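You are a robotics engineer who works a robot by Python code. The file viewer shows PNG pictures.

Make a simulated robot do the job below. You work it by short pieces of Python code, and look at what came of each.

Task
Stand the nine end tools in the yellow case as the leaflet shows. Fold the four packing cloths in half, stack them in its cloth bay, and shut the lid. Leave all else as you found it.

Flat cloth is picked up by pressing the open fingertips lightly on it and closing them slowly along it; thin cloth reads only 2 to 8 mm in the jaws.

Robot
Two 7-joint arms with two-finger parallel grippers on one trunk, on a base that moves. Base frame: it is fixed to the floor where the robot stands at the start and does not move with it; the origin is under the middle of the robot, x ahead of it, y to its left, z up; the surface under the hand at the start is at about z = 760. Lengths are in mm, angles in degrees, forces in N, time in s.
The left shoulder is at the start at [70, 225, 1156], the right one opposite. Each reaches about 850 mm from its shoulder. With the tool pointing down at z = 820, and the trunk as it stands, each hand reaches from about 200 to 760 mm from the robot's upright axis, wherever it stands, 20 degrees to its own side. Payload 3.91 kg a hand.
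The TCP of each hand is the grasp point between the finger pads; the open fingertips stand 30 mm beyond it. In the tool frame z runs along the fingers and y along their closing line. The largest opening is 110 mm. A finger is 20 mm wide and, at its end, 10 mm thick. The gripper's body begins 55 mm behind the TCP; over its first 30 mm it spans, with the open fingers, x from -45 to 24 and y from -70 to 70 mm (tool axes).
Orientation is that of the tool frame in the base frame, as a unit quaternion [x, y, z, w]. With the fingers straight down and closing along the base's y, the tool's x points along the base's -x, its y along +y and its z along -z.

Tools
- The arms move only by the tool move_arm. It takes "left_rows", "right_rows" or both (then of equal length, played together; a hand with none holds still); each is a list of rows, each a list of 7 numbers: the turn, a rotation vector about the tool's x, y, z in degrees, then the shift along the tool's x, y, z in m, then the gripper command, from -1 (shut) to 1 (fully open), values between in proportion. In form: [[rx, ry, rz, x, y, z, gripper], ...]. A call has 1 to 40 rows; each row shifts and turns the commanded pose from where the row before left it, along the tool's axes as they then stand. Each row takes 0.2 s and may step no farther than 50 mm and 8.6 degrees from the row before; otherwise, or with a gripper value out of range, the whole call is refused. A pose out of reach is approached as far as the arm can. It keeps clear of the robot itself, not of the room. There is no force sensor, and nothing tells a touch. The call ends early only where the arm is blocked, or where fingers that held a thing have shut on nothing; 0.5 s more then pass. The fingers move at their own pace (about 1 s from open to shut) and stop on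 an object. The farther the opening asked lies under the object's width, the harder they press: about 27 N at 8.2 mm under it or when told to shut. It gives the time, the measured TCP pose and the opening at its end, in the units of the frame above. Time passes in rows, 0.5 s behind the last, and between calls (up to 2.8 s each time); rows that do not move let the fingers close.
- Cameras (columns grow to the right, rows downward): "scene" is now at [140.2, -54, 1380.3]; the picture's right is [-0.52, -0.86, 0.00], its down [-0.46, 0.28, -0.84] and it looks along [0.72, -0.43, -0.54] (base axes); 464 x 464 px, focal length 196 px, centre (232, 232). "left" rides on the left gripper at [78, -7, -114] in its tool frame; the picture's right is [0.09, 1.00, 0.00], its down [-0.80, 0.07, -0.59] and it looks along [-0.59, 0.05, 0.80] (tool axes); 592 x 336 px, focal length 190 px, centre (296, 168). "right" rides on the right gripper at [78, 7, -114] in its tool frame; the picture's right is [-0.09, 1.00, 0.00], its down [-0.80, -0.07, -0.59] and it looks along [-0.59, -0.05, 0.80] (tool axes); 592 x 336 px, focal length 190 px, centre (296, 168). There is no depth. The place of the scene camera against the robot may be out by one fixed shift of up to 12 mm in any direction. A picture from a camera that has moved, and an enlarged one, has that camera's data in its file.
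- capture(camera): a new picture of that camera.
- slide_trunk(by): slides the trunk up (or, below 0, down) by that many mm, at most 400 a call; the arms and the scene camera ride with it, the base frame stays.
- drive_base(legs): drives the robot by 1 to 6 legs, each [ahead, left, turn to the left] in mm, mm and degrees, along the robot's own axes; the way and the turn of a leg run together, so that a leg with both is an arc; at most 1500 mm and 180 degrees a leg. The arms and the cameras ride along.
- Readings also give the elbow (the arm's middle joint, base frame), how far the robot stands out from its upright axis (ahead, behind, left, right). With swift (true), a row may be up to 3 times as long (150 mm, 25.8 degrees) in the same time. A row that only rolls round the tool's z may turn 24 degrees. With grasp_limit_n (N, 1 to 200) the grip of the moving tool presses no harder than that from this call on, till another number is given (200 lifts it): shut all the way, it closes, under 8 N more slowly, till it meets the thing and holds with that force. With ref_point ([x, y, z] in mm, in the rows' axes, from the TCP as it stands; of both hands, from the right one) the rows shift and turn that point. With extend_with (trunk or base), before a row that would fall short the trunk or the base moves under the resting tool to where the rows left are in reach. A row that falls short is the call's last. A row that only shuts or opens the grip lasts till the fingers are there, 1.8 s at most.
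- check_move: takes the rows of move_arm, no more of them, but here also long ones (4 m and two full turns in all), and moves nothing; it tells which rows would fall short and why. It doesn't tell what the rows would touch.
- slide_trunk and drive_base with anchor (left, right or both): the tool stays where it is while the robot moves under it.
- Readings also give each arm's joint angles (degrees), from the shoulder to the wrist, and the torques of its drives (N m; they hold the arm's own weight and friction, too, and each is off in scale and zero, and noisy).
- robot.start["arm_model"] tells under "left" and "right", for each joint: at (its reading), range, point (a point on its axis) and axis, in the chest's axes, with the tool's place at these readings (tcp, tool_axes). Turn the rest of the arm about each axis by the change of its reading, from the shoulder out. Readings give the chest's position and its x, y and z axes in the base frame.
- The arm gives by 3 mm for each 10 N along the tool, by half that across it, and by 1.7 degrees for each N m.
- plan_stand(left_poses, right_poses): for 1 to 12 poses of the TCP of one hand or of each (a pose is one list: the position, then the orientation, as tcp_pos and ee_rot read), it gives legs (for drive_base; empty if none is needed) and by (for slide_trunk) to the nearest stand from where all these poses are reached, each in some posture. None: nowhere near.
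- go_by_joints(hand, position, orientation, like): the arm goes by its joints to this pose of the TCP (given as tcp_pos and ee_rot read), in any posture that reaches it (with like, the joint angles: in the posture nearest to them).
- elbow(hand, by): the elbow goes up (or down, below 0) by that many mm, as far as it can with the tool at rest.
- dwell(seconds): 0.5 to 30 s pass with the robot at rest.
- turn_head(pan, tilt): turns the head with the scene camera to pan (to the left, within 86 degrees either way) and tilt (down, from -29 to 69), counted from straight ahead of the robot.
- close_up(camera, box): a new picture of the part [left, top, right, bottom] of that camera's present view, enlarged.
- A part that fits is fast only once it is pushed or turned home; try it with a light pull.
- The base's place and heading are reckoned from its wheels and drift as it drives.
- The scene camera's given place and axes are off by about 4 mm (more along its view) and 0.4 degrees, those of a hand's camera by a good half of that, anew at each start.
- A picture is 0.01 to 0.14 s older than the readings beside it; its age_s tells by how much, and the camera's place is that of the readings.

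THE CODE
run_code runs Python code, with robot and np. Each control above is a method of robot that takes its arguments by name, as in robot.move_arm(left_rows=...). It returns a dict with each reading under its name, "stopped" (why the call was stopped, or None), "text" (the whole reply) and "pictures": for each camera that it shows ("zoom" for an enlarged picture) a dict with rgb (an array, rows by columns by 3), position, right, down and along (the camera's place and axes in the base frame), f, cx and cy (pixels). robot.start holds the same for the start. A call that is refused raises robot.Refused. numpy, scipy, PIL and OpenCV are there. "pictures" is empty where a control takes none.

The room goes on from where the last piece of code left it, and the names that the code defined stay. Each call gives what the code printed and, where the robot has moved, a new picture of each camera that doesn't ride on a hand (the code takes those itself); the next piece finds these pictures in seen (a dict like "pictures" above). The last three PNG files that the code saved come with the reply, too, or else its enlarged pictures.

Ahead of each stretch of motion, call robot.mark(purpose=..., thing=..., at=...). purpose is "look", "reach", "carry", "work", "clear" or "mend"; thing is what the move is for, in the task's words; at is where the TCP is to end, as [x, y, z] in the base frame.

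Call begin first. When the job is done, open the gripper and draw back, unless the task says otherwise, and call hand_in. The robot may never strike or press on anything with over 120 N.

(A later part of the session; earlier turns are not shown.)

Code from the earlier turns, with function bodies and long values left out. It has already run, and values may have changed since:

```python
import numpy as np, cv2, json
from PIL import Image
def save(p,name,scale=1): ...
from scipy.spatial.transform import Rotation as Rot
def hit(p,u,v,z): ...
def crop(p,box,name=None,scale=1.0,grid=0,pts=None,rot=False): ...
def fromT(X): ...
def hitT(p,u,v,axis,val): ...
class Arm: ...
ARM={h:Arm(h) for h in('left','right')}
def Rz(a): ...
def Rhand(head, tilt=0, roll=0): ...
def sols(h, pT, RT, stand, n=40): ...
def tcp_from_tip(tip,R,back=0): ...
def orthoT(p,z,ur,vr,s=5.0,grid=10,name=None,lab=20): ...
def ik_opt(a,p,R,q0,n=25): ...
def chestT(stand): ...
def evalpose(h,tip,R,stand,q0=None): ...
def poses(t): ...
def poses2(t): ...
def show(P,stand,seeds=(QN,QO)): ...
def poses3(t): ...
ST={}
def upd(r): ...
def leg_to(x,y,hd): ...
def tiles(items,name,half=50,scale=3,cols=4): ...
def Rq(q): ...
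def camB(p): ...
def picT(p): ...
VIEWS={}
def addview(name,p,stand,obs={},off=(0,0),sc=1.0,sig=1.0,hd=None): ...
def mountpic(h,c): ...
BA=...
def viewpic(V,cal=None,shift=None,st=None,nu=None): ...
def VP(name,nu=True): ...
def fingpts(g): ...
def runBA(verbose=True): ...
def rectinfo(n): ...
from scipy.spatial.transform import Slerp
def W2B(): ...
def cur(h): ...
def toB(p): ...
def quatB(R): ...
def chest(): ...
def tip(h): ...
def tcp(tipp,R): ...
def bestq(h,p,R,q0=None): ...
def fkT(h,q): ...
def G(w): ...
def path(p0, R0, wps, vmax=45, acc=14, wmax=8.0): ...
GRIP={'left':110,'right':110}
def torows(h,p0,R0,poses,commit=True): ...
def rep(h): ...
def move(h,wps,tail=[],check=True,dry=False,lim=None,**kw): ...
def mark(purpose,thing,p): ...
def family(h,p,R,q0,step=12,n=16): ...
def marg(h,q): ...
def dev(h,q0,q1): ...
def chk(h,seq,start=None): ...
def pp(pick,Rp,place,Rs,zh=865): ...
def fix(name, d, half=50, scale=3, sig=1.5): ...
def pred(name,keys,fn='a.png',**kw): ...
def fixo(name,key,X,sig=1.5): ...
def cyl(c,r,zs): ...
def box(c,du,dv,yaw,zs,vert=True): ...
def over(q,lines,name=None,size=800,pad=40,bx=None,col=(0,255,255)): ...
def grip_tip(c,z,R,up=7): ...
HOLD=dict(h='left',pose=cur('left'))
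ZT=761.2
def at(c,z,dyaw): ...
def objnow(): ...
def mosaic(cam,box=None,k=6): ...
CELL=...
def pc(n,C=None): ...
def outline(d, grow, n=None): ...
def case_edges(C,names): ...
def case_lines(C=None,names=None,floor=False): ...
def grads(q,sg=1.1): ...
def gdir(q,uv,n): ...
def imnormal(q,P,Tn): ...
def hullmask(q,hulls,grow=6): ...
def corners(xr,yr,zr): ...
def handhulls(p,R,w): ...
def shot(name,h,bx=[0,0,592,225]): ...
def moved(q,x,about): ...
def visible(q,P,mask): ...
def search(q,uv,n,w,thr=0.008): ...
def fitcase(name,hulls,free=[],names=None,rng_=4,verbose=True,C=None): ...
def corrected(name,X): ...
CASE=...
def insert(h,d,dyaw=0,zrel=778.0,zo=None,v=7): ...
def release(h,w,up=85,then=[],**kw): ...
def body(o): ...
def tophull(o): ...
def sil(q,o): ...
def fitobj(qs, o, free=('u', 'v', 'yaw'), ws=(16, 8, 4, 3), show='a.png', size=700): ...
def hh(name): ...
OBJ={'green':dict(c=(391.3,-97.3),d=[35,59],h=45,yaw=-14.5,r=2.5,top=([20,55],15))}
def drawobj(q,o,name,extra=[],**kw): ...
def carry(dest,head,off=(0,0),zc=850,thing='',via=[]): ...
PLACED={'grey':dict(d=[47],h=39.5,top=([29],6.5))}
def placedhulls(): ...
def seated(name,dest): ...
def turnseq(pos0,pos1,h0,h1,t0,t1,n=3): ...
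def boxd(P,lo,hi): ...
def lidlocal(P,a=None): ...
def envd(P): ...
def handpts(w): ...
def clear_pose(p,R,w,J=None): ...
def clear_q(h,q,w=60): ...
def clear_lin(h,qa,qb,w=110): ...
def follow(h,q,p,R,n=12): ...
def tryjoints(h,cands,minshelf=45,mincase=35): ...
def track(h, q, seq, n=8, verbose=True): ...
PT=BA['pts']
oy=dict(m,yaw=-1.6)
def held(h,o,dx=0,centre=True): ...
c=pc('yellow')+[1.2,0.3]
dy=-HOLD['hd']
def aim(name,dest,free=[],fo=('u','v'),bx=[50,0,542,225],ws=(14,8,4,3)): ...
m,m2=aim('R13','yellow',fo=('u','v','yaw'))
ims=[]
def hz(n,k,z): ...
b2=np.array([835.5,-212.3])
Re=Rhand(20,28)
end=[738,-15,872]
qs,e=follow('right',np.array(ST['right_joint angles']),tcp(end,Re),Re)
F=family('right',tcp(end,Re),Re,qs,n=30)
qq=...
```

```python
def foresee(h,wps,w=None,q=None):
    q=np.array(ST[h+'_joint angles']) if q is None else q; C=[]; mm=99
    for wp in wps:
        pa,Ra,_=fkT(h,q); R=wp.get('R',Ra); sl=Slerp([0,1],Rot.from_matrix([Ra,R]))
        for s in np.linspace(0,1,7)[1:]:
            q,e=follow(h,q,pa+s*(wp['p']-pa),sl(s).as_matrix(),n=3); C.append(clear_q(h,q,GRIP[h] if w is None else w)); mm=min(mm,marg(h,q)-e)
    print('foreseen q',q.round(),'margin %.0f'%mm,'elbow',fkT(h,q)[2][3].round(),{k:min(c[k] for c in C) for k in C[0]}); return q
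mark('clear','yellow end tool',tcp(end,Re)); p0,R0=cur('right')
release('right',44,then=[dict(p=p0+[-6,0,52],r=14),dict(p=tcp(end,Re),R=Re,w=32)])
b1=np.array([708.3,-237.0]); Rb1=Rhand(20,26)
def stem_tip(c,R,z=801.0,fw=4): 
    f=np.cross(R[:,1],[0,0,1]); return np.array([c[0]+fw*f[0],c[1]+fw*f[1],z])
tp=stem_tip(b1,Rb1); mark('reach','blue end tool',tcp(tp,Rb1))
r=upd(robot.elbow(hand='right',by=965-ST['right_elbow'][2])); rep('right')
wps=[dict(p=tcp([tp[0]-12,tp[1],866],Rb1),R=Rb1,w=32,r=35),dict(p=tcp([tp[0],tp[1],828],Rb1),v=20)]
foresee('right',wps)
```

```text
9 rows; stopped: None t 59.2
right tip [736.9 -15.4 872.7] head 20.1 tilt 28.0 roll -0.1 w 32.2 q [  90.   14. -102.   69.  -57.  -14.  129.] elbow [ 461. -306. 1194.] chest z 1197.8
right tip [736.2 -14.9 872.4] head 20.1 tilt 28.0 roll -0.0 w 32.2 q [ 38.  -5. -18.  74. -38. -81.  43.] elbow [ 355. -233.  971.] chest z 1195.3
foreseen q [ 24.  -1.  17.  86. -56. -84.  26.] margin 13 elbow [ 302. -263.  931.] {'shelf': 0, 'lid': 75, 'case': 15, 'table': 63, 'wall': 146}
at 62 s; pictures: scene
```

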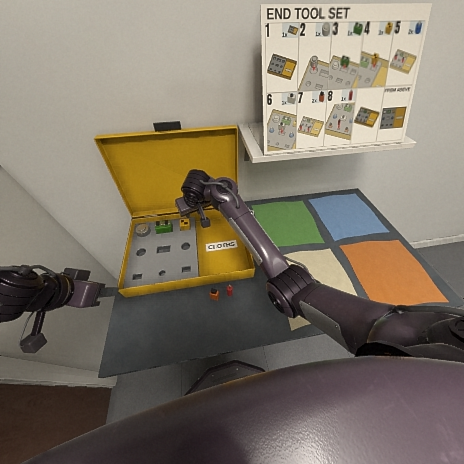

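```python
Rb1=Rhand(20,32); tp=stem_tip(b1,Rb1,801.5)
wps=[dict(p=tcp([690,-150,850],Rb1),R=Rb1,w=32,r=35),dict(p=tcp([tp[0]-10,tp[1]-3,842],Rb1),r=12),dict(p=tcp([tp[0]-6,tp[1]-2,826],Rb1),v=20)]
foresee('right',wps)
move('right',wps)
q=shot('R15','right',[50,0,542,225])
crop(q,[900,200,2500,1250],'a.png',0.8)
```

```text
foreseen q [ 19.   3.  14.  91. -58. -74.  30.] margin 20 elbow [ 278. -286.  919.] {'shelf': 39, 'lid': 75, 'case': 16, 'table': 60, 'wall': 149}
9 rows; stopped: None t 64.1
right tip [ 705.9 -238.5  825.7] head 20.1 tilt 31.9 roll -0.2 w 32.2 q [ 18.   2.  15.  92. -57. -75.  29.] elbow [ 276. -284.  918.] chest z 1195.3
at 64 s; pictures: scene, a.png
```

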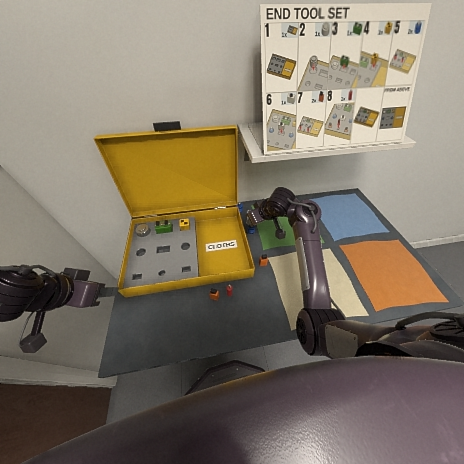

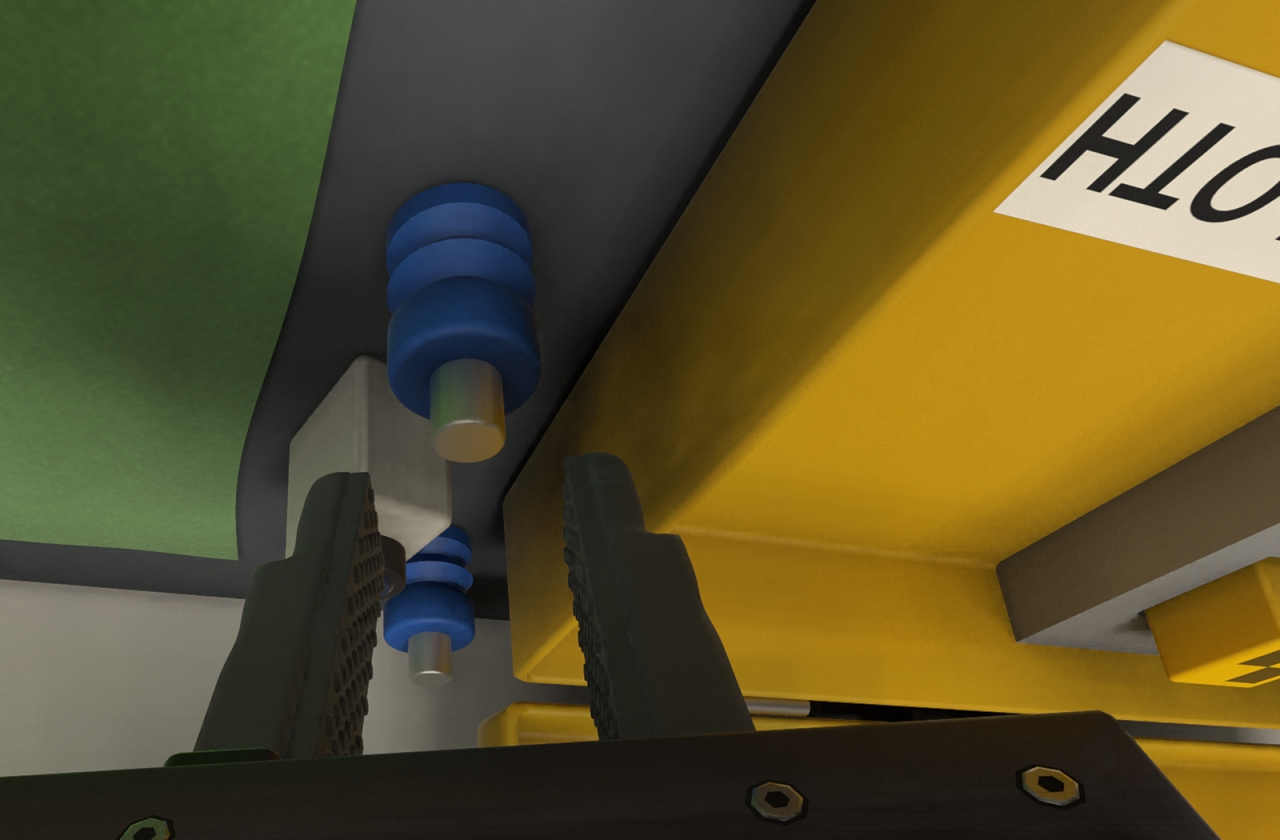

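```python
addview('R15',None,1,{'blue1':(469,441),'blue2':(430,679),'gFL':(236,559),'foamBR':(1017,640),'h2':(810,708)},(900,200),0.8,1.5)
runBA(False); PT=BA['pts']; print(BA['nu']['R15'],PT['blue1'],PT['blue2'],PT['white'],PT['gFL'],PT['foamBR'])
q=VP('R15')
def cup(c,z=ZT): return cyl(c,14.7,[z+0.0,z+24,z+33])+cyl(c,7,[z+34,z+47.7])
a=over(q,cup(PT['blue1'],760.7),size=700,pad=30); b=over(q,cup(PT['blue2'],760.7)+box((652,17),298,429,0,[760.7,822.3]),size=700,bx=[1300,780,1700,1180])
Image.fromarray(np.hstack([a,b[:a.shape[0]]])).save('a.png')
```

```text
[ 0.3  0.1 -0.1  0.   0.1 -0. ] [ 708.4 -237.1  808.8] [ 836.5 -212.3  808.8] [ 768.8 -245.7  810.5] [ 860.  -273.8  760.5] [798.5 -12.3 795.9]
at 64 s; pictures: a.png
```

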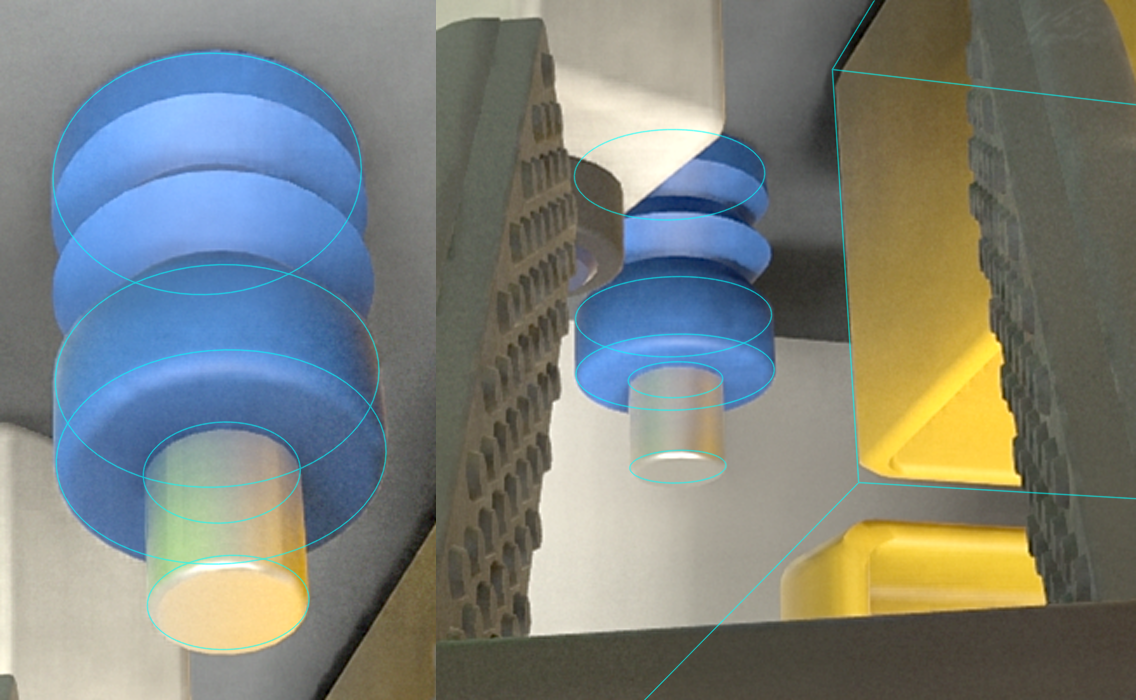

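```python
b1=PT['blue1'][:2]-[0.3,0.1]; tp=stem_tip(b1,Rb1,802.0,4.5)
move('right',[dict(p=tcp(tp,Rb1),R=Rb1,v=12,w=32)],tail=[32,0])
q=shot('R16','right',[197,56,395,224]); q=VP('R16',False)
CUP=dict(d=[29.6],h=34.5,r=1.5,top=([14],13.6))
over(q,cup(b1,760.8),'a.png',size=650,pad=70)
```

```text
5 rows; stopped: None t 66.6
right tip [ 713.6 -234.8  801.9] head 20.0 tilt 32.4 roll -0.1 w 7.9 q [ 17.   6.  10.  89. -50. -69.  28.] elbow [ 271. -305.  917.] chest z 1195.3
at 67 s; pictures: scene, a.png
```

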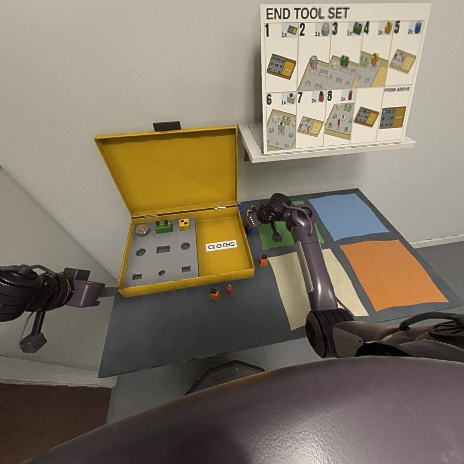

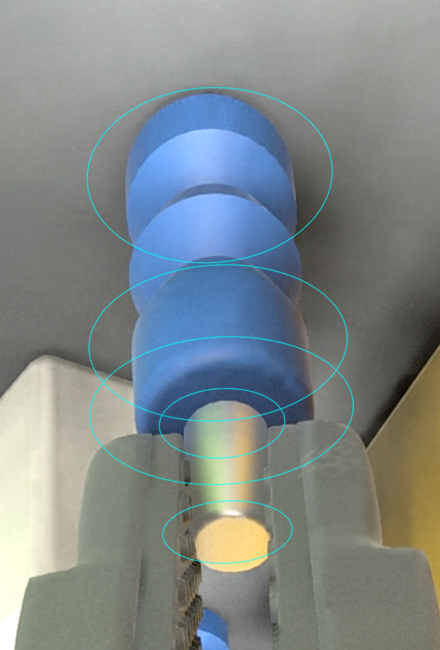

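```python
mark('mend','blue end tool',cur('right')[0])
r=upd(robot.move_arm(right_rows=[[0,0,0,0,0,0,-1]]*2,grasp_limit_n=5)); print(r['stopped']); rep('right')
q=shot('R17','right',[197,56,395,224]); q=VP('R17',False)
over(q,cup(b1,760.8),'a.png',size=650,pad=70)
```

```text
None
right tip [ 713.4 -234.3  801.8] head 20.0 tilt 32.4 roll 0.2 w 9.8 q [ 17.   6.  10.  89. -50. -69.  28.] elbow [ 270. -304.  916.] chest z 1195.3
at 68 s; pictures: scene, a.png
```

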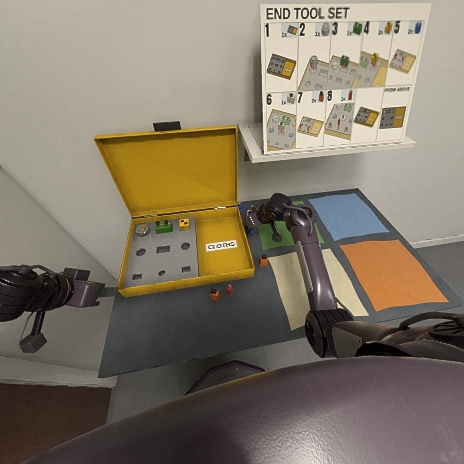

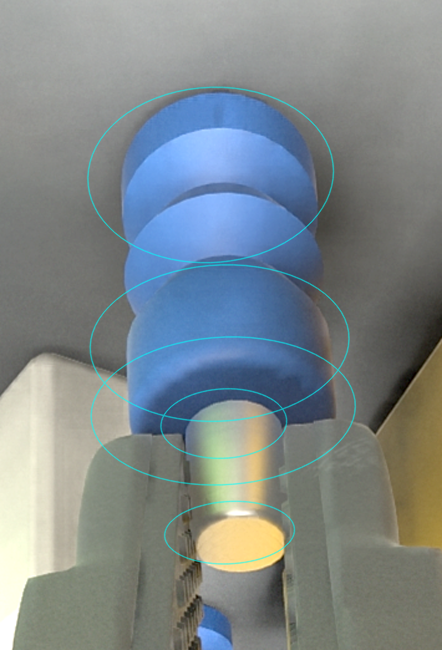

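```python
held('right',dict(CUP,c=b1,z=760.8),dx=0.3)
c=pc('blueR')+[1.0,-0.5]; dy=35-HOLD['hd']; mark('carry','blue end tool',at(c,778,dy)['p'])
wps=[dict(**at(HOLD['c0']+[-4,0],785,0),r=12),dict(**at((655,-232),842,3),r=35),dict(**at(c,838,dy),r=25),dict(**at(c,810,dy),v=18)]
foresee('right',wps,w=12)
move('right',wps,vmax=38,acc=11)
m,m2=aim('R18','blueR',free=[('blueL',0),('white',0),('white',1)],fo=())
q=moved(VP('R18',False),*VIEWS['R18']['fit']); over(q,cup(m['c'],m['z'])+case_lines(CASE,['blueR']),'a.png',size=650,pad=50)
```

```text
off centre in the jaws -1.13
foreseen q [ 28.  -2. -24.  86. -50. -74.  48.] margin 1 elbow [ 314. -247.  939.] {'shelf': 44, 'lid': 93, 'case': 18, 'table': 41, 'wall': 171}
14 rows; stopped: None t 73.0
right tip [658.2  31.3 851. ] head 34.9 tilt 32.3 roll 0.2 w 10.3 q [ 61.  19. -68.  84. -62. -41. 101.] elbow [ 425. -336. 1064.] chest z 1196.4
R18 n 383 376 med px 0.04789078980125653 camera really at [-1.06 -0.36  0.53 -0.1  -0.02  0.32] {('blueL', 0): -0.13, ('white', 0): -0.21, ('white', 1): -0.94}
{'grey': [50.23], 'green': [38.12, 62.07], 'yellow': [38.44, 38.14], 'blueL': [32.15], 'white': [28.09, 46.06], 'blueR': [32.15], 'orL': [18, 28], 'red': [20], 'orR': [18, 28]} 96.9 79.7
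by the grip [652.4  27.7 810.6] yaw 35.23
pocket [651.2  28.2] offset by grip [-1.2  0.5] by outline [-1.2  0.5]
at 73 s; pictures: scene, b.png, a.png
```

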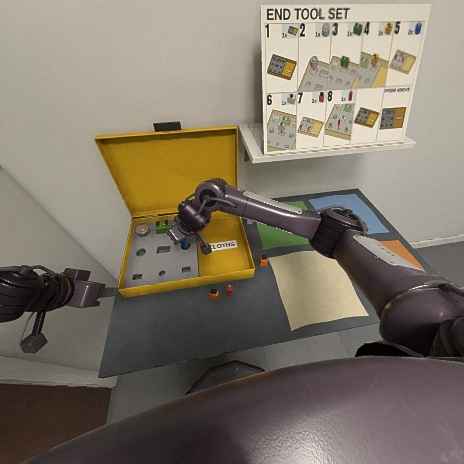

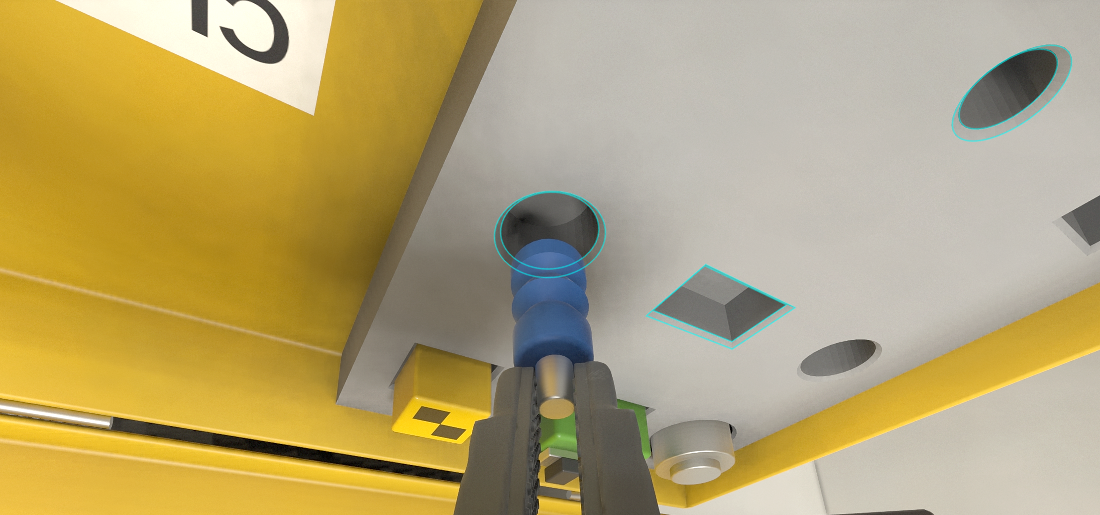

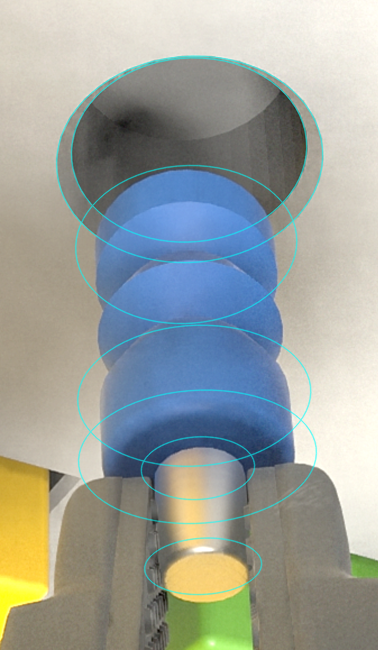

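```python
insert('right',(-1.5,0.3),zo=m['z'],zrel=777.8)
seated('R19','blueR')
```

```text
5 rows; stopped: None t 74.2
right tip [656.5  31.4 817.8] head 34.9 tilt 32.3 roll 0.1 w 10.3 q [ 59.  19. -71.  83. -56. -41.  97.] elbow [ 418. -338. 1052.] chest z 1196.4
R19 n 300 294 med px 0.018660899978192882 camera really at [-1.33 -0.66  2.17 -0.18 -0.01  0.27] {}
[650.4  27.4 779. ] [651.2  28.2] [18.52, -1.27, 8.11, 4.33, 1.02, -0.05, -0.03]
at 74 s; pictures: scene, a.png
```

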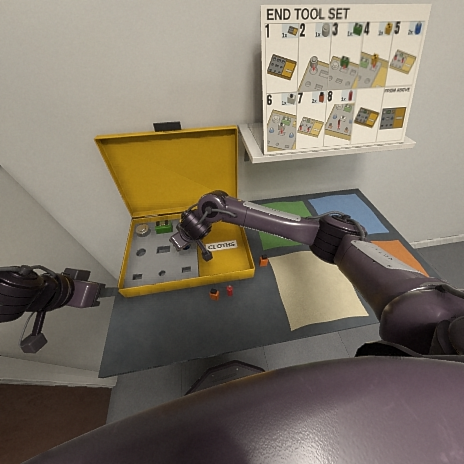

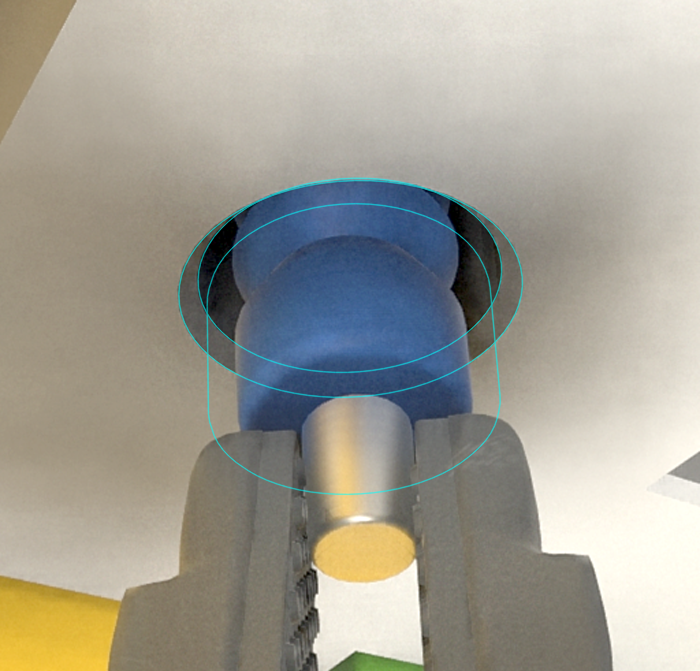

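```python
PLACED['blueR']=dict(CUP)
b2=PT['blue2'][:2].copy(); Rb2=Rhand(62,41); tp2=stem_tip(b2,Rb2,803.0,4); ax=Rb2[:,2]
def blue2_way(): return [dict(p=tcp([660,10,850],Rhand(40,36)),R=Rhand(40,36),r=25,w=26),dict(p=tcp([700,-215,848],Rb2),R=Rb2,r=40),dict(p=tcp(tp2-45*ax,Rb2),v=25),dict(p=tcp(tp2,Rb2),v=10)]
keep=dict(ST); qn=np.array(ST['right_joint angles']); p0,R0=cur('right')
for dz in(0,-60,-110):
    ST['chest position']=list(np.array(keep['chest position'])+[0,0,dz]); Rc,oc_=chest()
    for seed in(qn,np.array([28,0,-24,86,-50,-74,48.])):
        q,e=ARM['right'].ik(Rc.T@(p0-oc_),Rc.T@R0,seed); print(dz,q.round(),end=' '); qe=foresee('right',blue2_way(),w=26,q=q)
    print('   at the cup:',[(round(fkT('right',q)[2][3][2]),clear_q('right',q,26)['shelf'],round(marg('right',q))) for q in family('right',tcp(tp2,Rb2),Rb2,qe,step=25,n=8)])
ST.update(keep)
```

```text
0 [ 59.  19. -71.  82. -55. -40.  97.] foreseen q [  74.   13. -114.    9.  -29.   52.   63.] margin 7 elbow [ 448. -302. 1109.] {'shelf': -51, 'lid': 5, 'case': 12, 'table': 35, 'wall': 11}
0 [ 28.   3. -30.  84. -45. -68.  48.] foreseen q [ 65.  11.  34.   4. -29. -59. -57.] margin 1 elbow [ 439. -322. 1091.] {'shelf': -17, 'lid': 5, 'case': 12, 'table': 35, 'wall': 11}
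   at the cup: [(1110, -2, 1), (1097, 3, 11), (1074, 20, 20), (1059, 36, 22), (1056, 47, 20), (1069, 46, 12), (1091, 39, 2)]
-60 [ 63.  18. -65.  85. -67. -41. 104.] foreseen q [ 81.  16. -98.  13. -52.  41.  43.] margin 11 elbow [ 456. -315. 1087.] {'shelf': -51, 'lid': 5, 'case': 12, 'table': 35, 'wall': 11}
-60 [ 28.  -6. -19.  88. -56. -79.  48.] foreseen q [ 61.   6.  37.  25. -41. -73. -42.] margin -34 elbow [ 432. -296. 1007.] {'shelf': 14, 'lid': 5, 'case': 5, 'table': 35, 'wall': 9}
   at the cup: [(1088, -12, 0), (1083, -11, 6), (1063, -1, 18), (1037, 13, 18), (1014, 29, 17), (999, 45, 17), (991, 52, 19), (992, 52, 23), (1002, 52, 25), (1026, 52, 14), (1062, 46, 1), (1066, 44, 0)]
-110 [ 67.  17. -61.  86. -77. -40. 110.] foreseen q [ 85.  17. -88.  13. -63.  34.  35.] margin 7 elbow [ 458. -322. 1062.] {'shelf': -48, 'lid': 5, 'case': 12, 'table': 35, 'wall': 11}
-110 [ 30. -16.  -9.  89. -64. -90.  48.] foreseen q [ 63.  -8.  43.  45.  17. -87. -95.] margin 1 elbow [ 430. -226.  962.] {'shelf': 11, 'lid': 5, 'case': 12, 'table': 7, 'wall': 11}
   at the cup: [(1064, -17, 0), (1056, -13, 11), (1034, -2, 20), (1006, 13, 17), (980, 29, 16), (962, 45, 15), (952, 52, 16), (949, 52, 18), (952, 52, 22), (963, 52, 28), (983, 52, 20), (1013, 52, 10), (1044, 44, 0)]
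at 74 s; pictures: none, as the robot has not moved
```

```python
mark('clear','blue end tool',tcp([660,5,856],Rhand(40,37)))
release('right',26,then=[dict(p=tcp([660,5,856],Rhand(40,37)),R=Rhand(40,37))])
q=shot('R20','right',[148,0,444,200]); save(q,'a.png',0.5)
keep=dict(ST); A,b=W2B(); ST['chest position']=list(np.array(keep['chest position'])+A@np.array([45,0,0])); qn=np.array(ST['right_joint angles'])
def blue2_way(): return [dict(p=tcp([705,-180,845],Rhand(55,41)),R=Rhand(55,41),r=35,w=26),dict(p=tcp([735,-250,832],Rb2),R=Rb2,r=25),dict(p=tcp(tp2-38*ax,Rb2),v=25),dict(p=tcp(tp2,Rb2),v=10)]
p_,R_,_=fkT('right',qn)
for q in family('right',p_,R_,qn,step=25,n=8):
    if fkT('right',q)[2][3][2]<1060: print(q.round(),round(fkT('right',q)[2][3][2]),end=' '); foresee('right',blue2_way(),w=26,q=q)
ST.update(keep)
```

```text
7 rows; stopped: None t 76.5
right tip [660.    5.6 856.1] head 40.0 tilt 37.2 roll 0.2 w 26.4 q [ 58.  28. -68.  92. -54. -36.  92.] elbow [ 409. -382. 1060.] chest z 1196.4
[ 11. -20. -13.  97.  11. -77. -34.] 924 foreseen q [ 48.   1.  40.  40. -51. -72. -38.] margin -23 elbow [ 440. -277. 1007.] {'shelf': 23, 'lid': 5, 'case': -1, 'table': 35, 'wall': 11}
[ 12. -16. -13.  97.  -7. -77. -16.] 919 foreseen q [ 48.   1.  40.  40. -51. -72. -38.] margin -23 elbow [ 440. -277. 1007.] {'shelf': 23, 'lid': 5, 'case': -1, 'table': 35, 'wall': 11}
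[ 14. -12. -12.  96. -23. -76.   2.] 917 foreseen q [ 48.   1.  40.  40. -51. -72. -38.] margin -23 elbow [ 440. -277. 1007.] {'shelf': 23, 'lid': 5, 'case': -1, 'table': 35, 'wall': 11}
[ 17.  -7. -13.  94. -39. -74.  20.] 919 foreseen q [ 48.   1.  40.  40. -51. -72. -38.] margin -23 elbow [ 440. -277. 1007.] {'shelf': 23, 'lid': 5, 'case': -1, 'table': 35, 'wall': 11}
[ 22.  -1. -17.  92. -52. -70.  38.] 926 foreseen q [ 57.  20. -16.  25. -68. -23.   2.] margin 1 elbow [ 463. -354. 1061.] {'shelf': -9, 'lid': 5, 'case': 11, 'table': 35, 'wall': 11}
[ 28.   7. -25.  91. -59. -63.  55.] 942 foreseen q [ 57.  20. -16.  25. -68. -23.   2.] margin 1 elbow [ 463. -354. 1061.] {'shelf': -9, 'lid': 5, 'case': 11, 'table': 35, 'wall': 11}
[ 36.  16. -37.  91. -61. -54.  69.] 972 foreseen q [ 61.  24. -37.  27. -67.  -6.  13.] margin 11 elbow [ 467. -365. 1074.] {'shelf': -26, 'lid': 5, 'case': 11, 'table': 35, 'wall': 11}
[ 47.  23. -52.  91. -58. -45.  81.] 1013 foreseen q [ 64.  28. -57.  32. -61.   8.  25.] margin 20 elbow [ 467. -379. 1087.] {'shelf': -38, 'lid': 5, 'case': 11, 'table': 35, 'wall': 11}
at 77 s; pictures: scene, a.png
```

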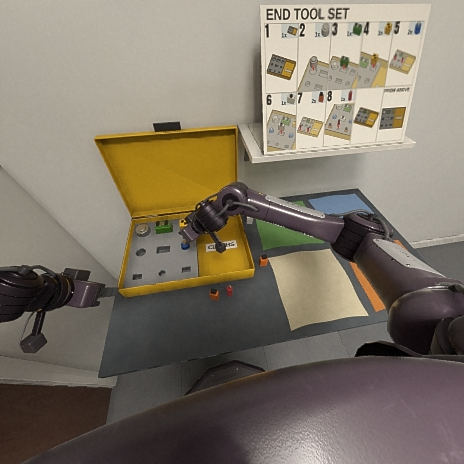

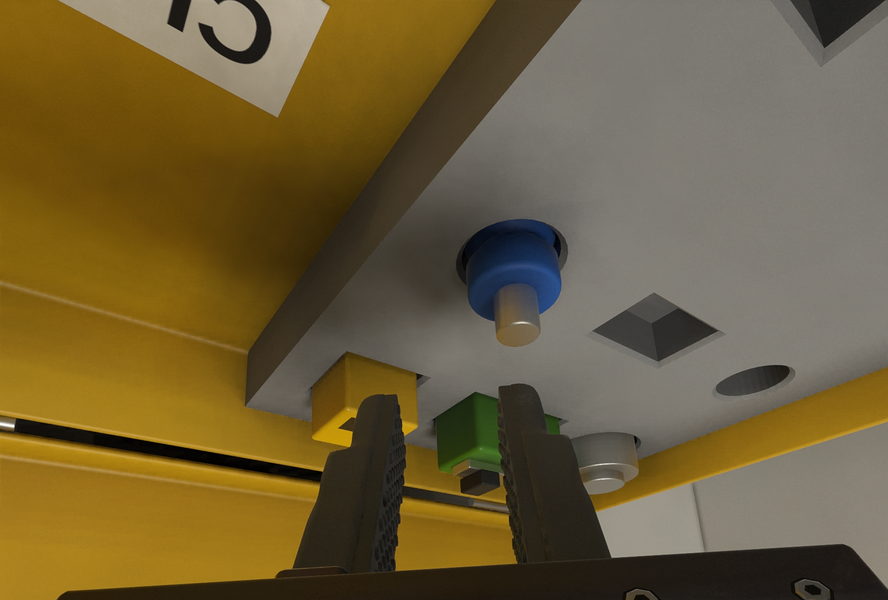

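```python
mark('reach','second blue end tool',tcp(tp2,Rb2))
r=upd(robot.drive_base(legs=[[50,-4,0]])); print(r['stopped'],r['robot x, y, heading']); STAND=2; BA['stands'][2]=np.zeros(3)
rep('right')
wps=[dict(p=tcp([708,-170,848],Rhand(52,41)),R=Rhand(52,41),r=35,w=26),dict(p=tcp([728,-252,832],Rb2),R=Rb2,v=30)]
foresee('right',wps)
move('right',wps)
print([(round(fkT('right',q)[2][3][2]),clear_q('right',q,26)['shelf'],round(marg('right',q))) for q in family('right',*cur('right'),np.array(ST['right_joint angles']),step=25,n=8)])
print(clear_q('right',np.array(ST['right_joint angles']),26))
```

```text
None [86.2, -106.1, -19.2]
right tip [711.3   6.6 856.3] head 39.9 tilt 37.2 roll 0.2 w 26.4 q [ 58.  28. -68.  92. -54. -37.  92.] elbow [ 460. -381. 1060.] chest z 1196.4
foreseen q [ 54.  61. -66.  85. -49.  11.  50.] margin 32 elbow [ 371. -517. 1110.] {'shelf': -10, 'lid': 68, 'case': 13, 'table': 64, 'wall': 121}
10 rows; stopped: None t 80.5
right tip [ 727.5 -253.   831.8] head 61.7 tilt 41.2 roll 0.3 w 26.4 q [ 53.  61. -64.  86. -49.  10.  51.] elbow [ 367. -521. 1108.] chest z 1196.9
[(980, 2, 0), (1004, -7, 8), (1039, -12, 17), (1075, -12, 26), (1108, -10, 35), (1137, -7, 43), (1164, -3, 46), (1191, 1, 28), (1220, 5, 10), (1238, 8, 0)]
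{'shelf': -8, 'lid': 82, 'case': 41, 'table': 66, 'wall': 124}
at 81 s; pictures: scene
```

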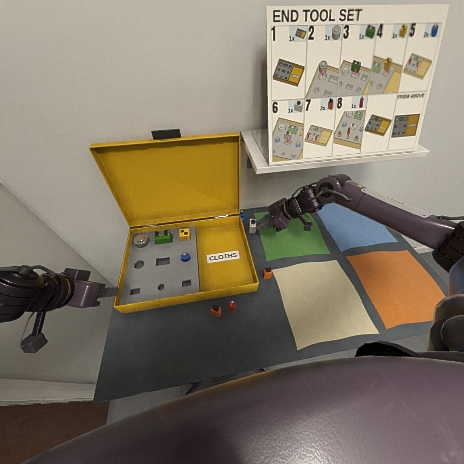

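```python
def sceneshot(name,bx=None):
    m=mosaic('scene',bx); addview(name,m,STAND); VIEWS[name]['p']['cache']={}; return VP(name)
qs=sceneshot('S21',[230,130,430,290])
qq=np.array(ST['right_joint angles']); Rc,oc_=chest(); p,R,P,A=ARM['right'].fk(qq); P=P@Rc.T+oc_; A=A@Rc.T; print(P[3:],A[3:].round(2),fkT('right',qq)[0],cur('right')[0],ST['right_joint torques'])
def ring(c,a,r):
    e1=np.cross(a,[0.3,0.1,1]); e1/=np.linalg.norm(e1); e2=np.cross(a,e1); t=np.linspace(0,2*np.pi,49)[:,None]; return c+r*(np.cos(t)*e1+np.sin(t)*e2)
L=[P[3:7]]+[ring(P[i]+s*35*A[i],A[i],38) for i in(4,5) for s in(1,-1)]+box((788,-452),220,500,0,[1086,1106])
over(qs,L,'a.png',size=1300,bx=[0,0,1200,960])
```

```text
[[ 367.5 -520.  1108.6]
 [ 627.7 -412.  1060.8]
 [ 656.7 -379.8  999.6]
 [ 673.7 -347.8  958.2]] [[ 0.2 -0.2  0.9]
 [ 0.4 -0.9 -0.3]
 [ 0.8  0.2  0.5]
 [ 0.3  0.6 -0.8]] [ 715.5 -269.4  856.5] [ 718.2 -270.5  854.4] [15.55, 5.7, 8.89, 1.92, 0.92, 0.5, -0.04]
at 81 s; pictures: a.png
```

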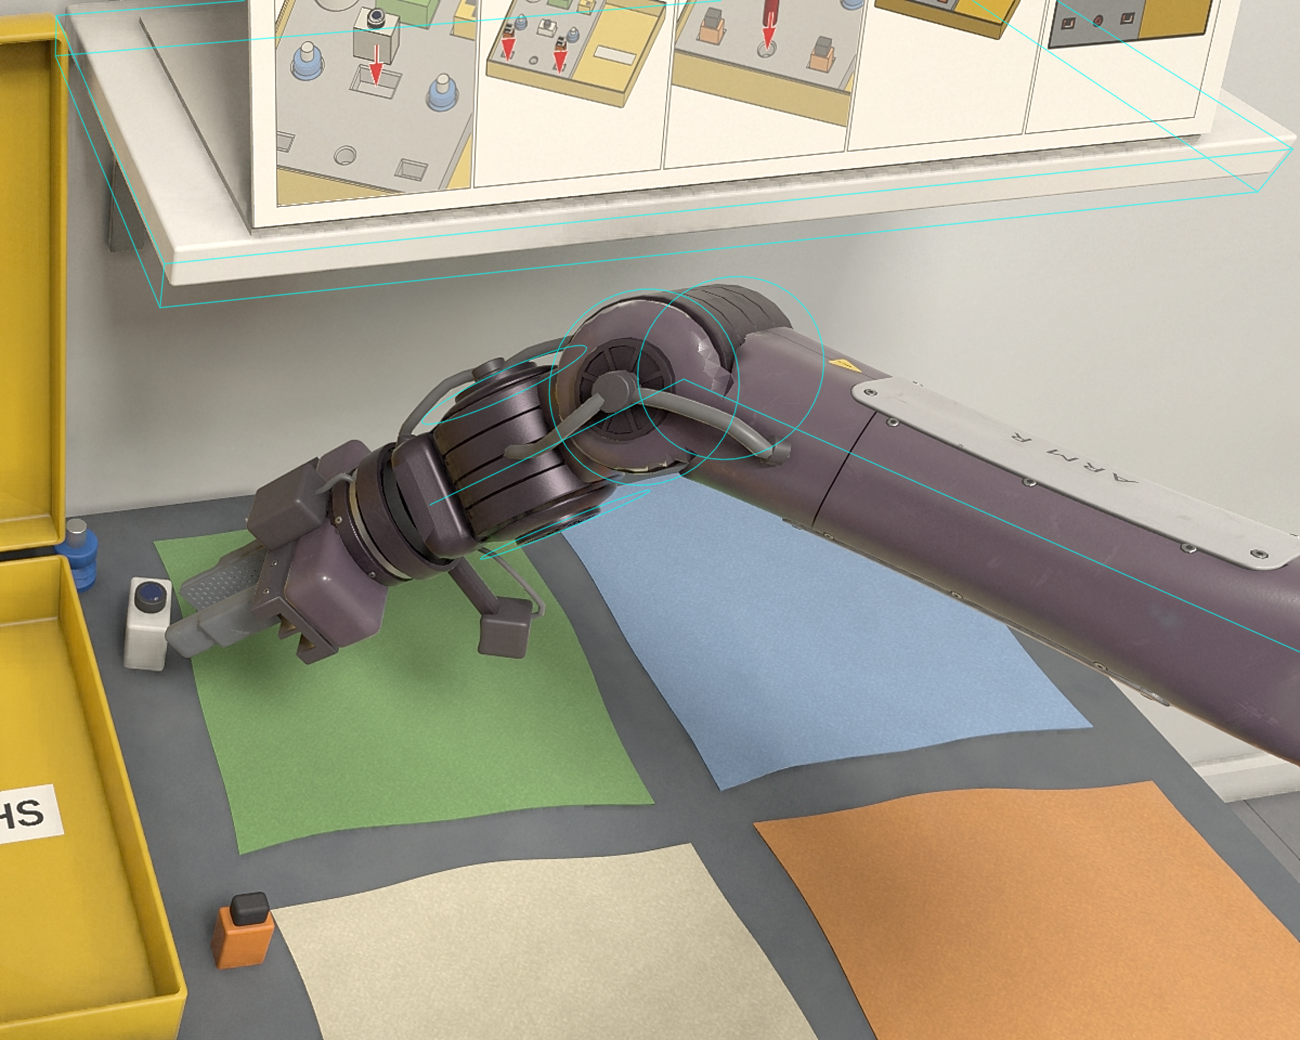

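```python
def armpts(h,q):
    Rc,o=chest(); p,R,P,A=ARM[h].fk(q); P=P@Rc.T+o; A=A@Rc.T; L=[];r=[]
    for i in(4,5):
        for s in(-1,0,1): L.append(ring(P[i]+s*37*A[i],A[i],38)[:48:3]); r+=[0]*16
        L.append(np.array([P[i]+42*A[i],P[i]-42*A[i]])); r+=[13,13]
    L.append(np.linspace(P[2],P[3],5)); r+=[56]*4+[68]
    L.append(np.linspace(P[3],P[4],12)[1:-1]); r+=list(np.linspace(50,43,10))
    return Rc@p+o,Rc@R,np.vstack(L),np.array(r,float)
def clear_q(h,q,w=60):
    p,R,A,ra=armpts(h,q); P,r=handpts(w); P=np.vstack([P@R.T+p,A]); r=np.r_[r,ra]
    return {k:round(float((v-r).min())) for k,v in envd(P).items()}
def foresee(h,wps,w=None,q=None,quiet=False):
    q=np.array(ST[h+'_joint angles']) if q is None else q; C=[]; mm=99
    for wp in wps:
        pa,Ra,_=fkT(h,q); R=wp.get('R',Ra); sl=Slerp([0,1],Rot.from_matrix([Ra,R]))
        for s in np.linspace(0,1,7)[1:]:
            q,e=follow(h,q,pa+s*(wp['p']-pa),sl(s).as_matrix(),n=3); C.append(clear_q(h,q,GRIP[h] if w is None else w)); mm=min(mm,marg(h,q)-e)
    c={k:min(c[k] for c in C) for k in C[0]}; c['margin']=round(mm)
    if not quiet: print('foreseen q',q.round(),'elbow',fkT(h,q)[2][3].round(),c)
    return q,c
qn=np.array(ST['right_joint angles']); print('now',clear_q('right',qn,26))
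keep=dict(ST); p0,R0,_=fkT('right',qn)
for dz in(0,-80,-130,-180):
  for t in(41,45):
    ST['chest position']=list(np.array(keep['chest position'])+[0,0,dz]); Rc,oc_=chest()
    q,e=ARM['right'].ik(Rc.T@(p0-oc_),Rc.T@R0,qn); R=Rhand(62,t); t2=stem_tip(b2,R,803,4); print(dz,t,q.round(),end=' ')
    qe,c=foresee('right',[dict(p=tcp([760,-262,822],R),R=R),dict(p=tcp(t2-25*R[:,2],R)),dict(p=tcp(t2,R))],w=26,q=q); print('      at end',clear_q('right',qe,26)['shelf'])
ST.update(keep)
q=shot('R22','right',[0,0,592,225]); crop(q,[600,100,2800,1300],'a.png',0.6)
```

```text
now {'shelf': 10, 'lid': 82, 'case': 41, 'table': 66, 'wall': 124}
0 41 [ 53.  61. -64.  86. -49.  10.  51.] foreseen q [ 67.  33. -73.  42. -53.  17.  38.] elbow [ 468. -404. 1099.] {'shelf': -23, 'lid': 4, 'case': 12, 'table': 35, 'wall': 11, 'margin': 30}
      at end -12
0 45 [ 53.  61. -64.  86. -49.  10.  51.] foreseen q [ 65.  35. -72.  44. -49.  20.  38.] elbow [ 461. -412. 1093.] {'shelf': -11, 'lid': 5, 'case': 12, 'table': 35, 'wall': 14, 'margin': 33}
      at end 0
-80 41 [ 60.  65. -60.  91. -58.  11.  57.] foreseen q [ 72.  38. -69.  52. -60.  13.  43.] elbow [ 464. -427. 1046.] {'shelf': -12, 'lid': 4, 'case': 12, 'table': 35, 'wall': 11, 'margin': 22}
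      at end 3
-80 45 [ 60.  65. -60.  91. -58.  11.  57.] foreseen q [ 69.  40. -68.  54. -57.  16.  43.] elbow [ 456. -437. 1039.] {'shelf': -2, 'lid': 5, 'case': 12, 'table': 35, 'wall': 14, 'margin': 25}
      at end 16
-130 41 [ 65.  65. -58.  93. -64.  12.  60.] foreseen q [ 76.  40. -67.  55. -65.  12.  46.] elbow [ 465. -433. 1015.] {'shelf': -12, 'lid': 4, 'case': 12, 'table': 35, 'wall': 11, 'margin': 16}
      at end 4
-130 45 [ 65.  65. -58.  93. -64.  12.  60.] foreseen q [ 73.  42. -66.  57. -62.  15.  46.] elbow [ 456. -444. 1007.] {'shelf': -1, 'lid': 5, 'case': 12, 'table': 35, 'wall': 14, 'margin': 20}
      at end 17
-180 41 [ 70.  64. -56.  93. -71.  13.  62.] foreseen q [ 80.  40. -65.  55. -71.  12.  47.] elbow [ 468. -434.  985.] {'shelf': -12, 'lid': 4, 'case': 12, 'table': 35, 'wall': 11, 'margin': 11}
      at end 5
-180 45 [ 70.  64. -56.  93. -71.  13.  62.] foreseen q [ 78.  42. -64.  58. -67.  14.  48.] elbow [ 459. -445.  976.] {'shelf': 0, 'lid': 5, 'case': 12, 'table': 35, 'wall': 14, 'margin': 13}
      at end 17
at 81 s; pictures: a.png
```

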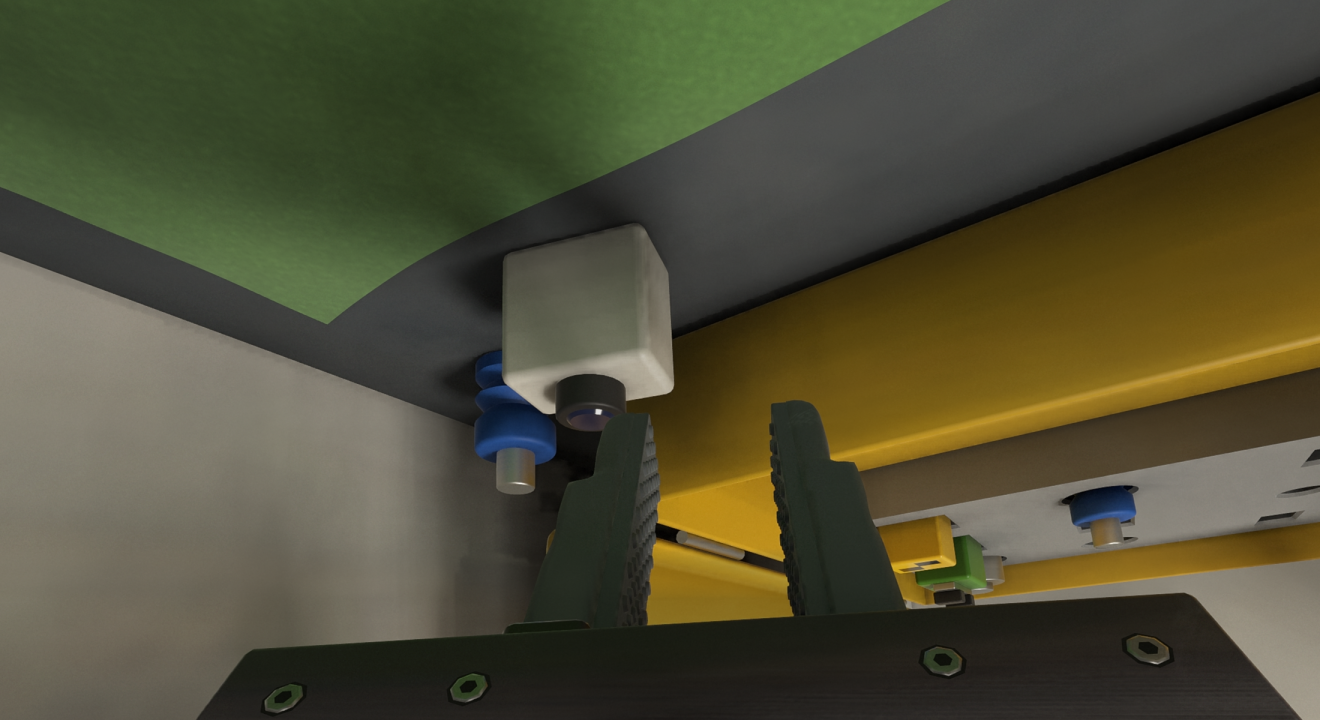

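```python
addview('R22',None,2,{'blue2':(516,487),'gFL':(328,324)},(600,100),0.6,2)
addview('R22',None,2,{'h1':(678,539),'h2':(744,556)},(600,100),0.6,4)
addview('S21',None,2,{'gFL':(155,541),'gcl':(240,854),'beFL':(272,909),'bNL':(721,789),'bNR':(1093,727),'blue2':(76,526),'white':(151,593)},(0,0),1300/1200,1.5)
addview('S21',None,2,{'shelfFL':(174,247),'p6BL':(277,207),'p8BL':(664,169)},(0,0),1300/1200,2.5)
runBA(False); PT=BA['pts']; print(BA['stands'],BA['nu']['R22'],[(k,PT[k]) for k in('blue2','white','shelfFL','p6BL','p8BL','gFL','h1')])
OBJ['white']=dict(c=PT['white'][:2],d=[43.5,25.5],h=41,yaw=-18,r=2,top=([21],9),z=760.6)
OBJ['white']=fitobj([(VP('R22'),hh('R22')),(VP('L2'),[]),(VP('R2'),[]),(VP('S21'),[])],OBJ['white'],free=('u','v','yaw','d0','d1','h'),size=330)
EXTRA={'white':lambda P,o=OBJ['white']:boxd((P-np.r_[o['c'],0])@Rz(o['yaw']),(-22,-13,760),(22,13,803)),'lens':lambda P:boxd(P,(758,-256,760),(780,-234,811))}
_envd=envd
def envd(P):
    d=_envd(P)
    for k,f in EXTRA.items(): d[k]=f(P)
    return d
b2=PT['blue2'][:2].copy(); keep=dict(ST); qn=np.array(ST['right_joint angles']); p0,R0,_=fkT('right',qn)
for dz in(0,-80):
  for t in(48,52):
    ST['chest position']=list(np.array(keep['chest position'])+[0,0,dz]); Rc,oc_=chest()
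    q,e=ARM['right'].ik(Rc.T@(p0-oc_),Rc.T@R0,qn); R=Rhand(62,t); t2=stem_tip(b2,R,804,4); f=np.cross(R[:,1],[0,0,1]); print(dz,t,q.round(),end=' ')
    qe,c=foresee('right',[dict(p=tcp([740,-280,826],R),R=R),dict(p=tcp(t2-55*f+[0,0,20],R)),dict(p=tcp(t2-26*f+[0,0,11],R)),dict(p=tcp(t2,R))],w=26,q=q); print('      at end',clear_q('right',qe,26)['shelf'])
ST.update(keep)
```

```text
{0: array([ 1.5, -0.7,  0.1]), 1: array([0., 0., 0.]), 2: array([-1.8, -1. , -0. ])} [ 0.  -0.1 -0.   0.  -0.  -0. ] [('blue2', array([ 836.7, -212.2,  808.7])), ('white', array([ 768.7, -245.6,  810.8])), ('shelfFL', array([ 677.7, -206. , 1110.3])), ('p6BL', array([ 685. , -249. , 1120.7])), ('p8BL', array([ 684.4, -409.6, 1120.8])), ('gFL', array([ 859.6, -273.7,  760.9])), ('h1', array([ 804.7, -149.1,  822.6]))]
fit [ 769.7 -245.1] {'yaw': np.float64(-14.47), 'd': array([43. , 24.8]), 'h': np.float64(40.72), 'z': np.float64(760.6)} n 437 med px 0.41
0 48 [ 53.  61. -64.  86. -49.  10.  51.] foreseen q [ 64.  35. -72.  44. -47.  23.  38.] elbow [ 456. -415. 1089.] {'shelf': 0, 'lid': 5, 'case': 13, 'table': 36, 'wall': 16, 'white': 9, 'lens': 6, 'margin': 35}
      at end 8
0 52 [ 53.  61. -64.  86. -49.  10.  51.] foreseen q [ 62.  36. -71.  44. -43.  27.  38.] elbow [ 450. -420. 1083.] {'shelf': 12, 'lid': 6, 'case': 13, 'table': 35, 'wall': 19, 'white': 9, 'lens': 5, 'margin': 36}
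      at end 22
-80 48 [ 60.  65. -60.  91. -58.  11.  57.] foreseen q [ 68.  41. -67.  55. -54.  18.  43.] elbow [ 450. -442. 1035.] {'shelf': 4, 'lid': 5, 'case': 13, 'table': 36, 'wall': 16, 'white': 9, 'lens': 6, 'margin': 27}
      at end 23
-80 52 [ 60.  65. -60.  91. -58.  11.  57.] foreseen q [ 66.  43. -67.  56. -50.  21.  43.] elbow [ 442. -448. 1028.] {'shelf': 16, 'lid': 6, 'case': 13, 'table': 35, 'wall': 19, 'white': 9, 'lens': 5, 'margin': 28}
      at end 36
at 81 s; pictures: a.png
```

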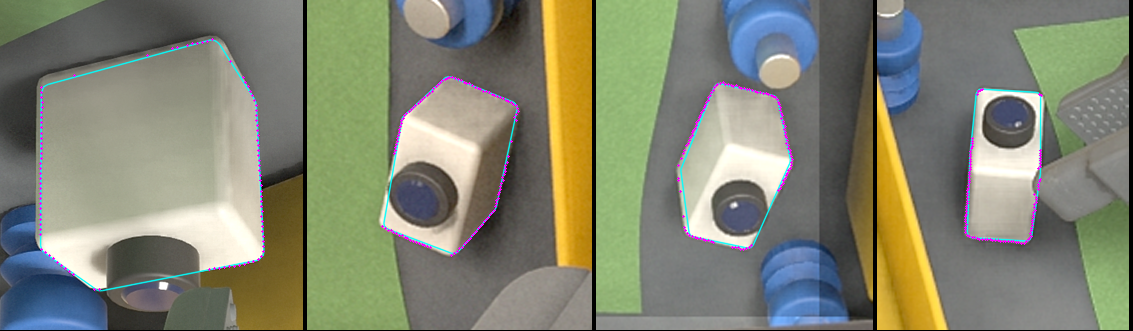

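```python
def go(h,wps,need={},w=None,**kw):
    q,c=foresee(h,wps,w=w); lim=dict(shelf=8,lid=3,case=3,wall=8,table=-5); lim.update(need)
    bad={k:c[k] for k in lim if k in c and c[k]<lim[k]}
    if bad: print('NOT MOVED',bad); return None
    r=move(h,wps,**kw)
    if r is not None: print('   clear now',clear_q(h,np.array(ST[h+'_joint angles']),ST[h+'_width']))
    return r
Rb2=Rhand(62,52); f=np.cross(Rb2[:,1],[0,0,1]); tp2=stem_tip(b2,Rb2,804.3,4)
go('right',[dict(p=tcp([732,-280,826],Rb2),R=Rb2,r=20),dict(p=tcp(tp2-60*f+[0,0,20],Rb2),r=14),dict(p=tcp(tp2-30*f+[0,0,13],Rb2),v=14)],vmax=28,acc=10,lim=5)
q=shot('R23','right',[148,30,444,225]); q=VP('R23',False)
over(q,cup(b2,760.6)+[np.array([[897,-300,761],[897,-100,761]])]+box((652,17),298,429,0,[760.7,822.3]),'a.png',size=1000,bx=[300,200,1500,1150])
```

```text
foreseen q [ 60.  42. -70.  51. -45.  26.  39.] elbow [ 434. -448. 1088.] {'shelf': 12, 'lid': 21, 'case': 22, 'table': 48, 'wall': 33, 'white': 9, 'lens': 7, 'margin': 37}
9 rows; stopped: None t 82.9
right tip [ 825.3 -234.9  817.1] head 62.2 tilt 51.8 roll -0.3 w 26.4 q [ 60.  43. -68.  52. -46.  25.  38.] elbow [ 431. -452. 1086.] chest z 1196.9
   clear now {'shelf': 13, 'lid': 20, 'case': 21, 'table': 51, 'wall': 35, 'white': 14, 'lens': 17}
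at 83 s; pictures: scene, a.png
```

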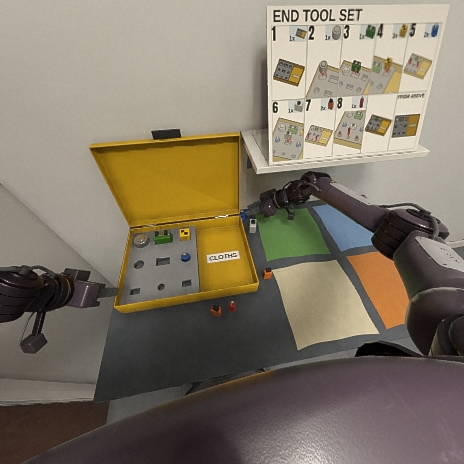

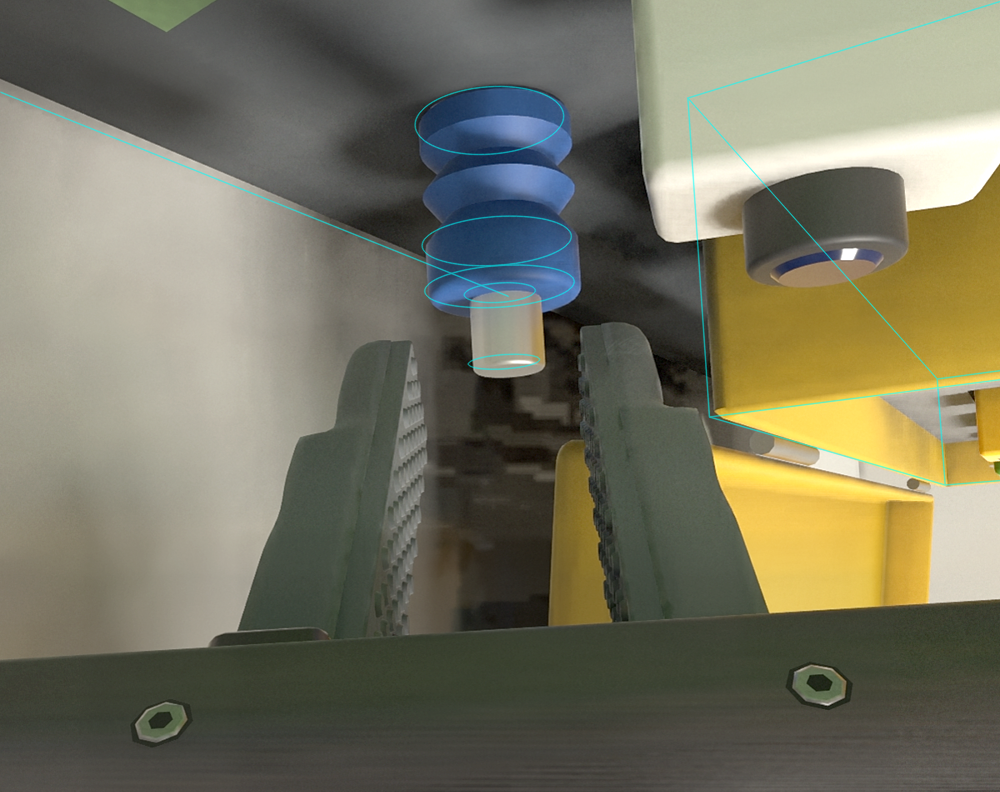

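```python
b2l=b2+0.9*Rb2[:2,1]; tp2=stem_tip(b2l,Rb2,804.8,4)
go('right',[dict(p=tcp(tp2,Rb2),R=Rb2,v=9)],tail=[26,0],lim=5)
q=shot('R24','right',[197,56,395,224]); q=VP('R24',False)
over(q,cup(b2l,761.3),'a.png',size=650,pad=90)
```

```text
foreseen q [ 61.  36. -70.  45. -44.  26.  37.] elbow [ 449. -421. 1081.] {'shelf': 15, 'lid': 6, 'case': 13, 'table': 36, 'wall': 19, 'white': 15, 'lens': 15, 'margin': 38}
6 rows; stopped: None t 86.7
right tip [ 836.9 -207.8  804.9] head 62.2 tilt 52.1 roll 0.1 w 9.6 q [ 60.  37. -69.  47. -45.  25.  38.] elbow [ 445. -427. 1080.] chest z 1196.9
   clear now {'shelf': 21, 'lid': 5, 'case': 17, 'table': 38, 'wall': 23, 'white': 21, 'lens': 22}
at 87 s; pictures: scene, a.png
```

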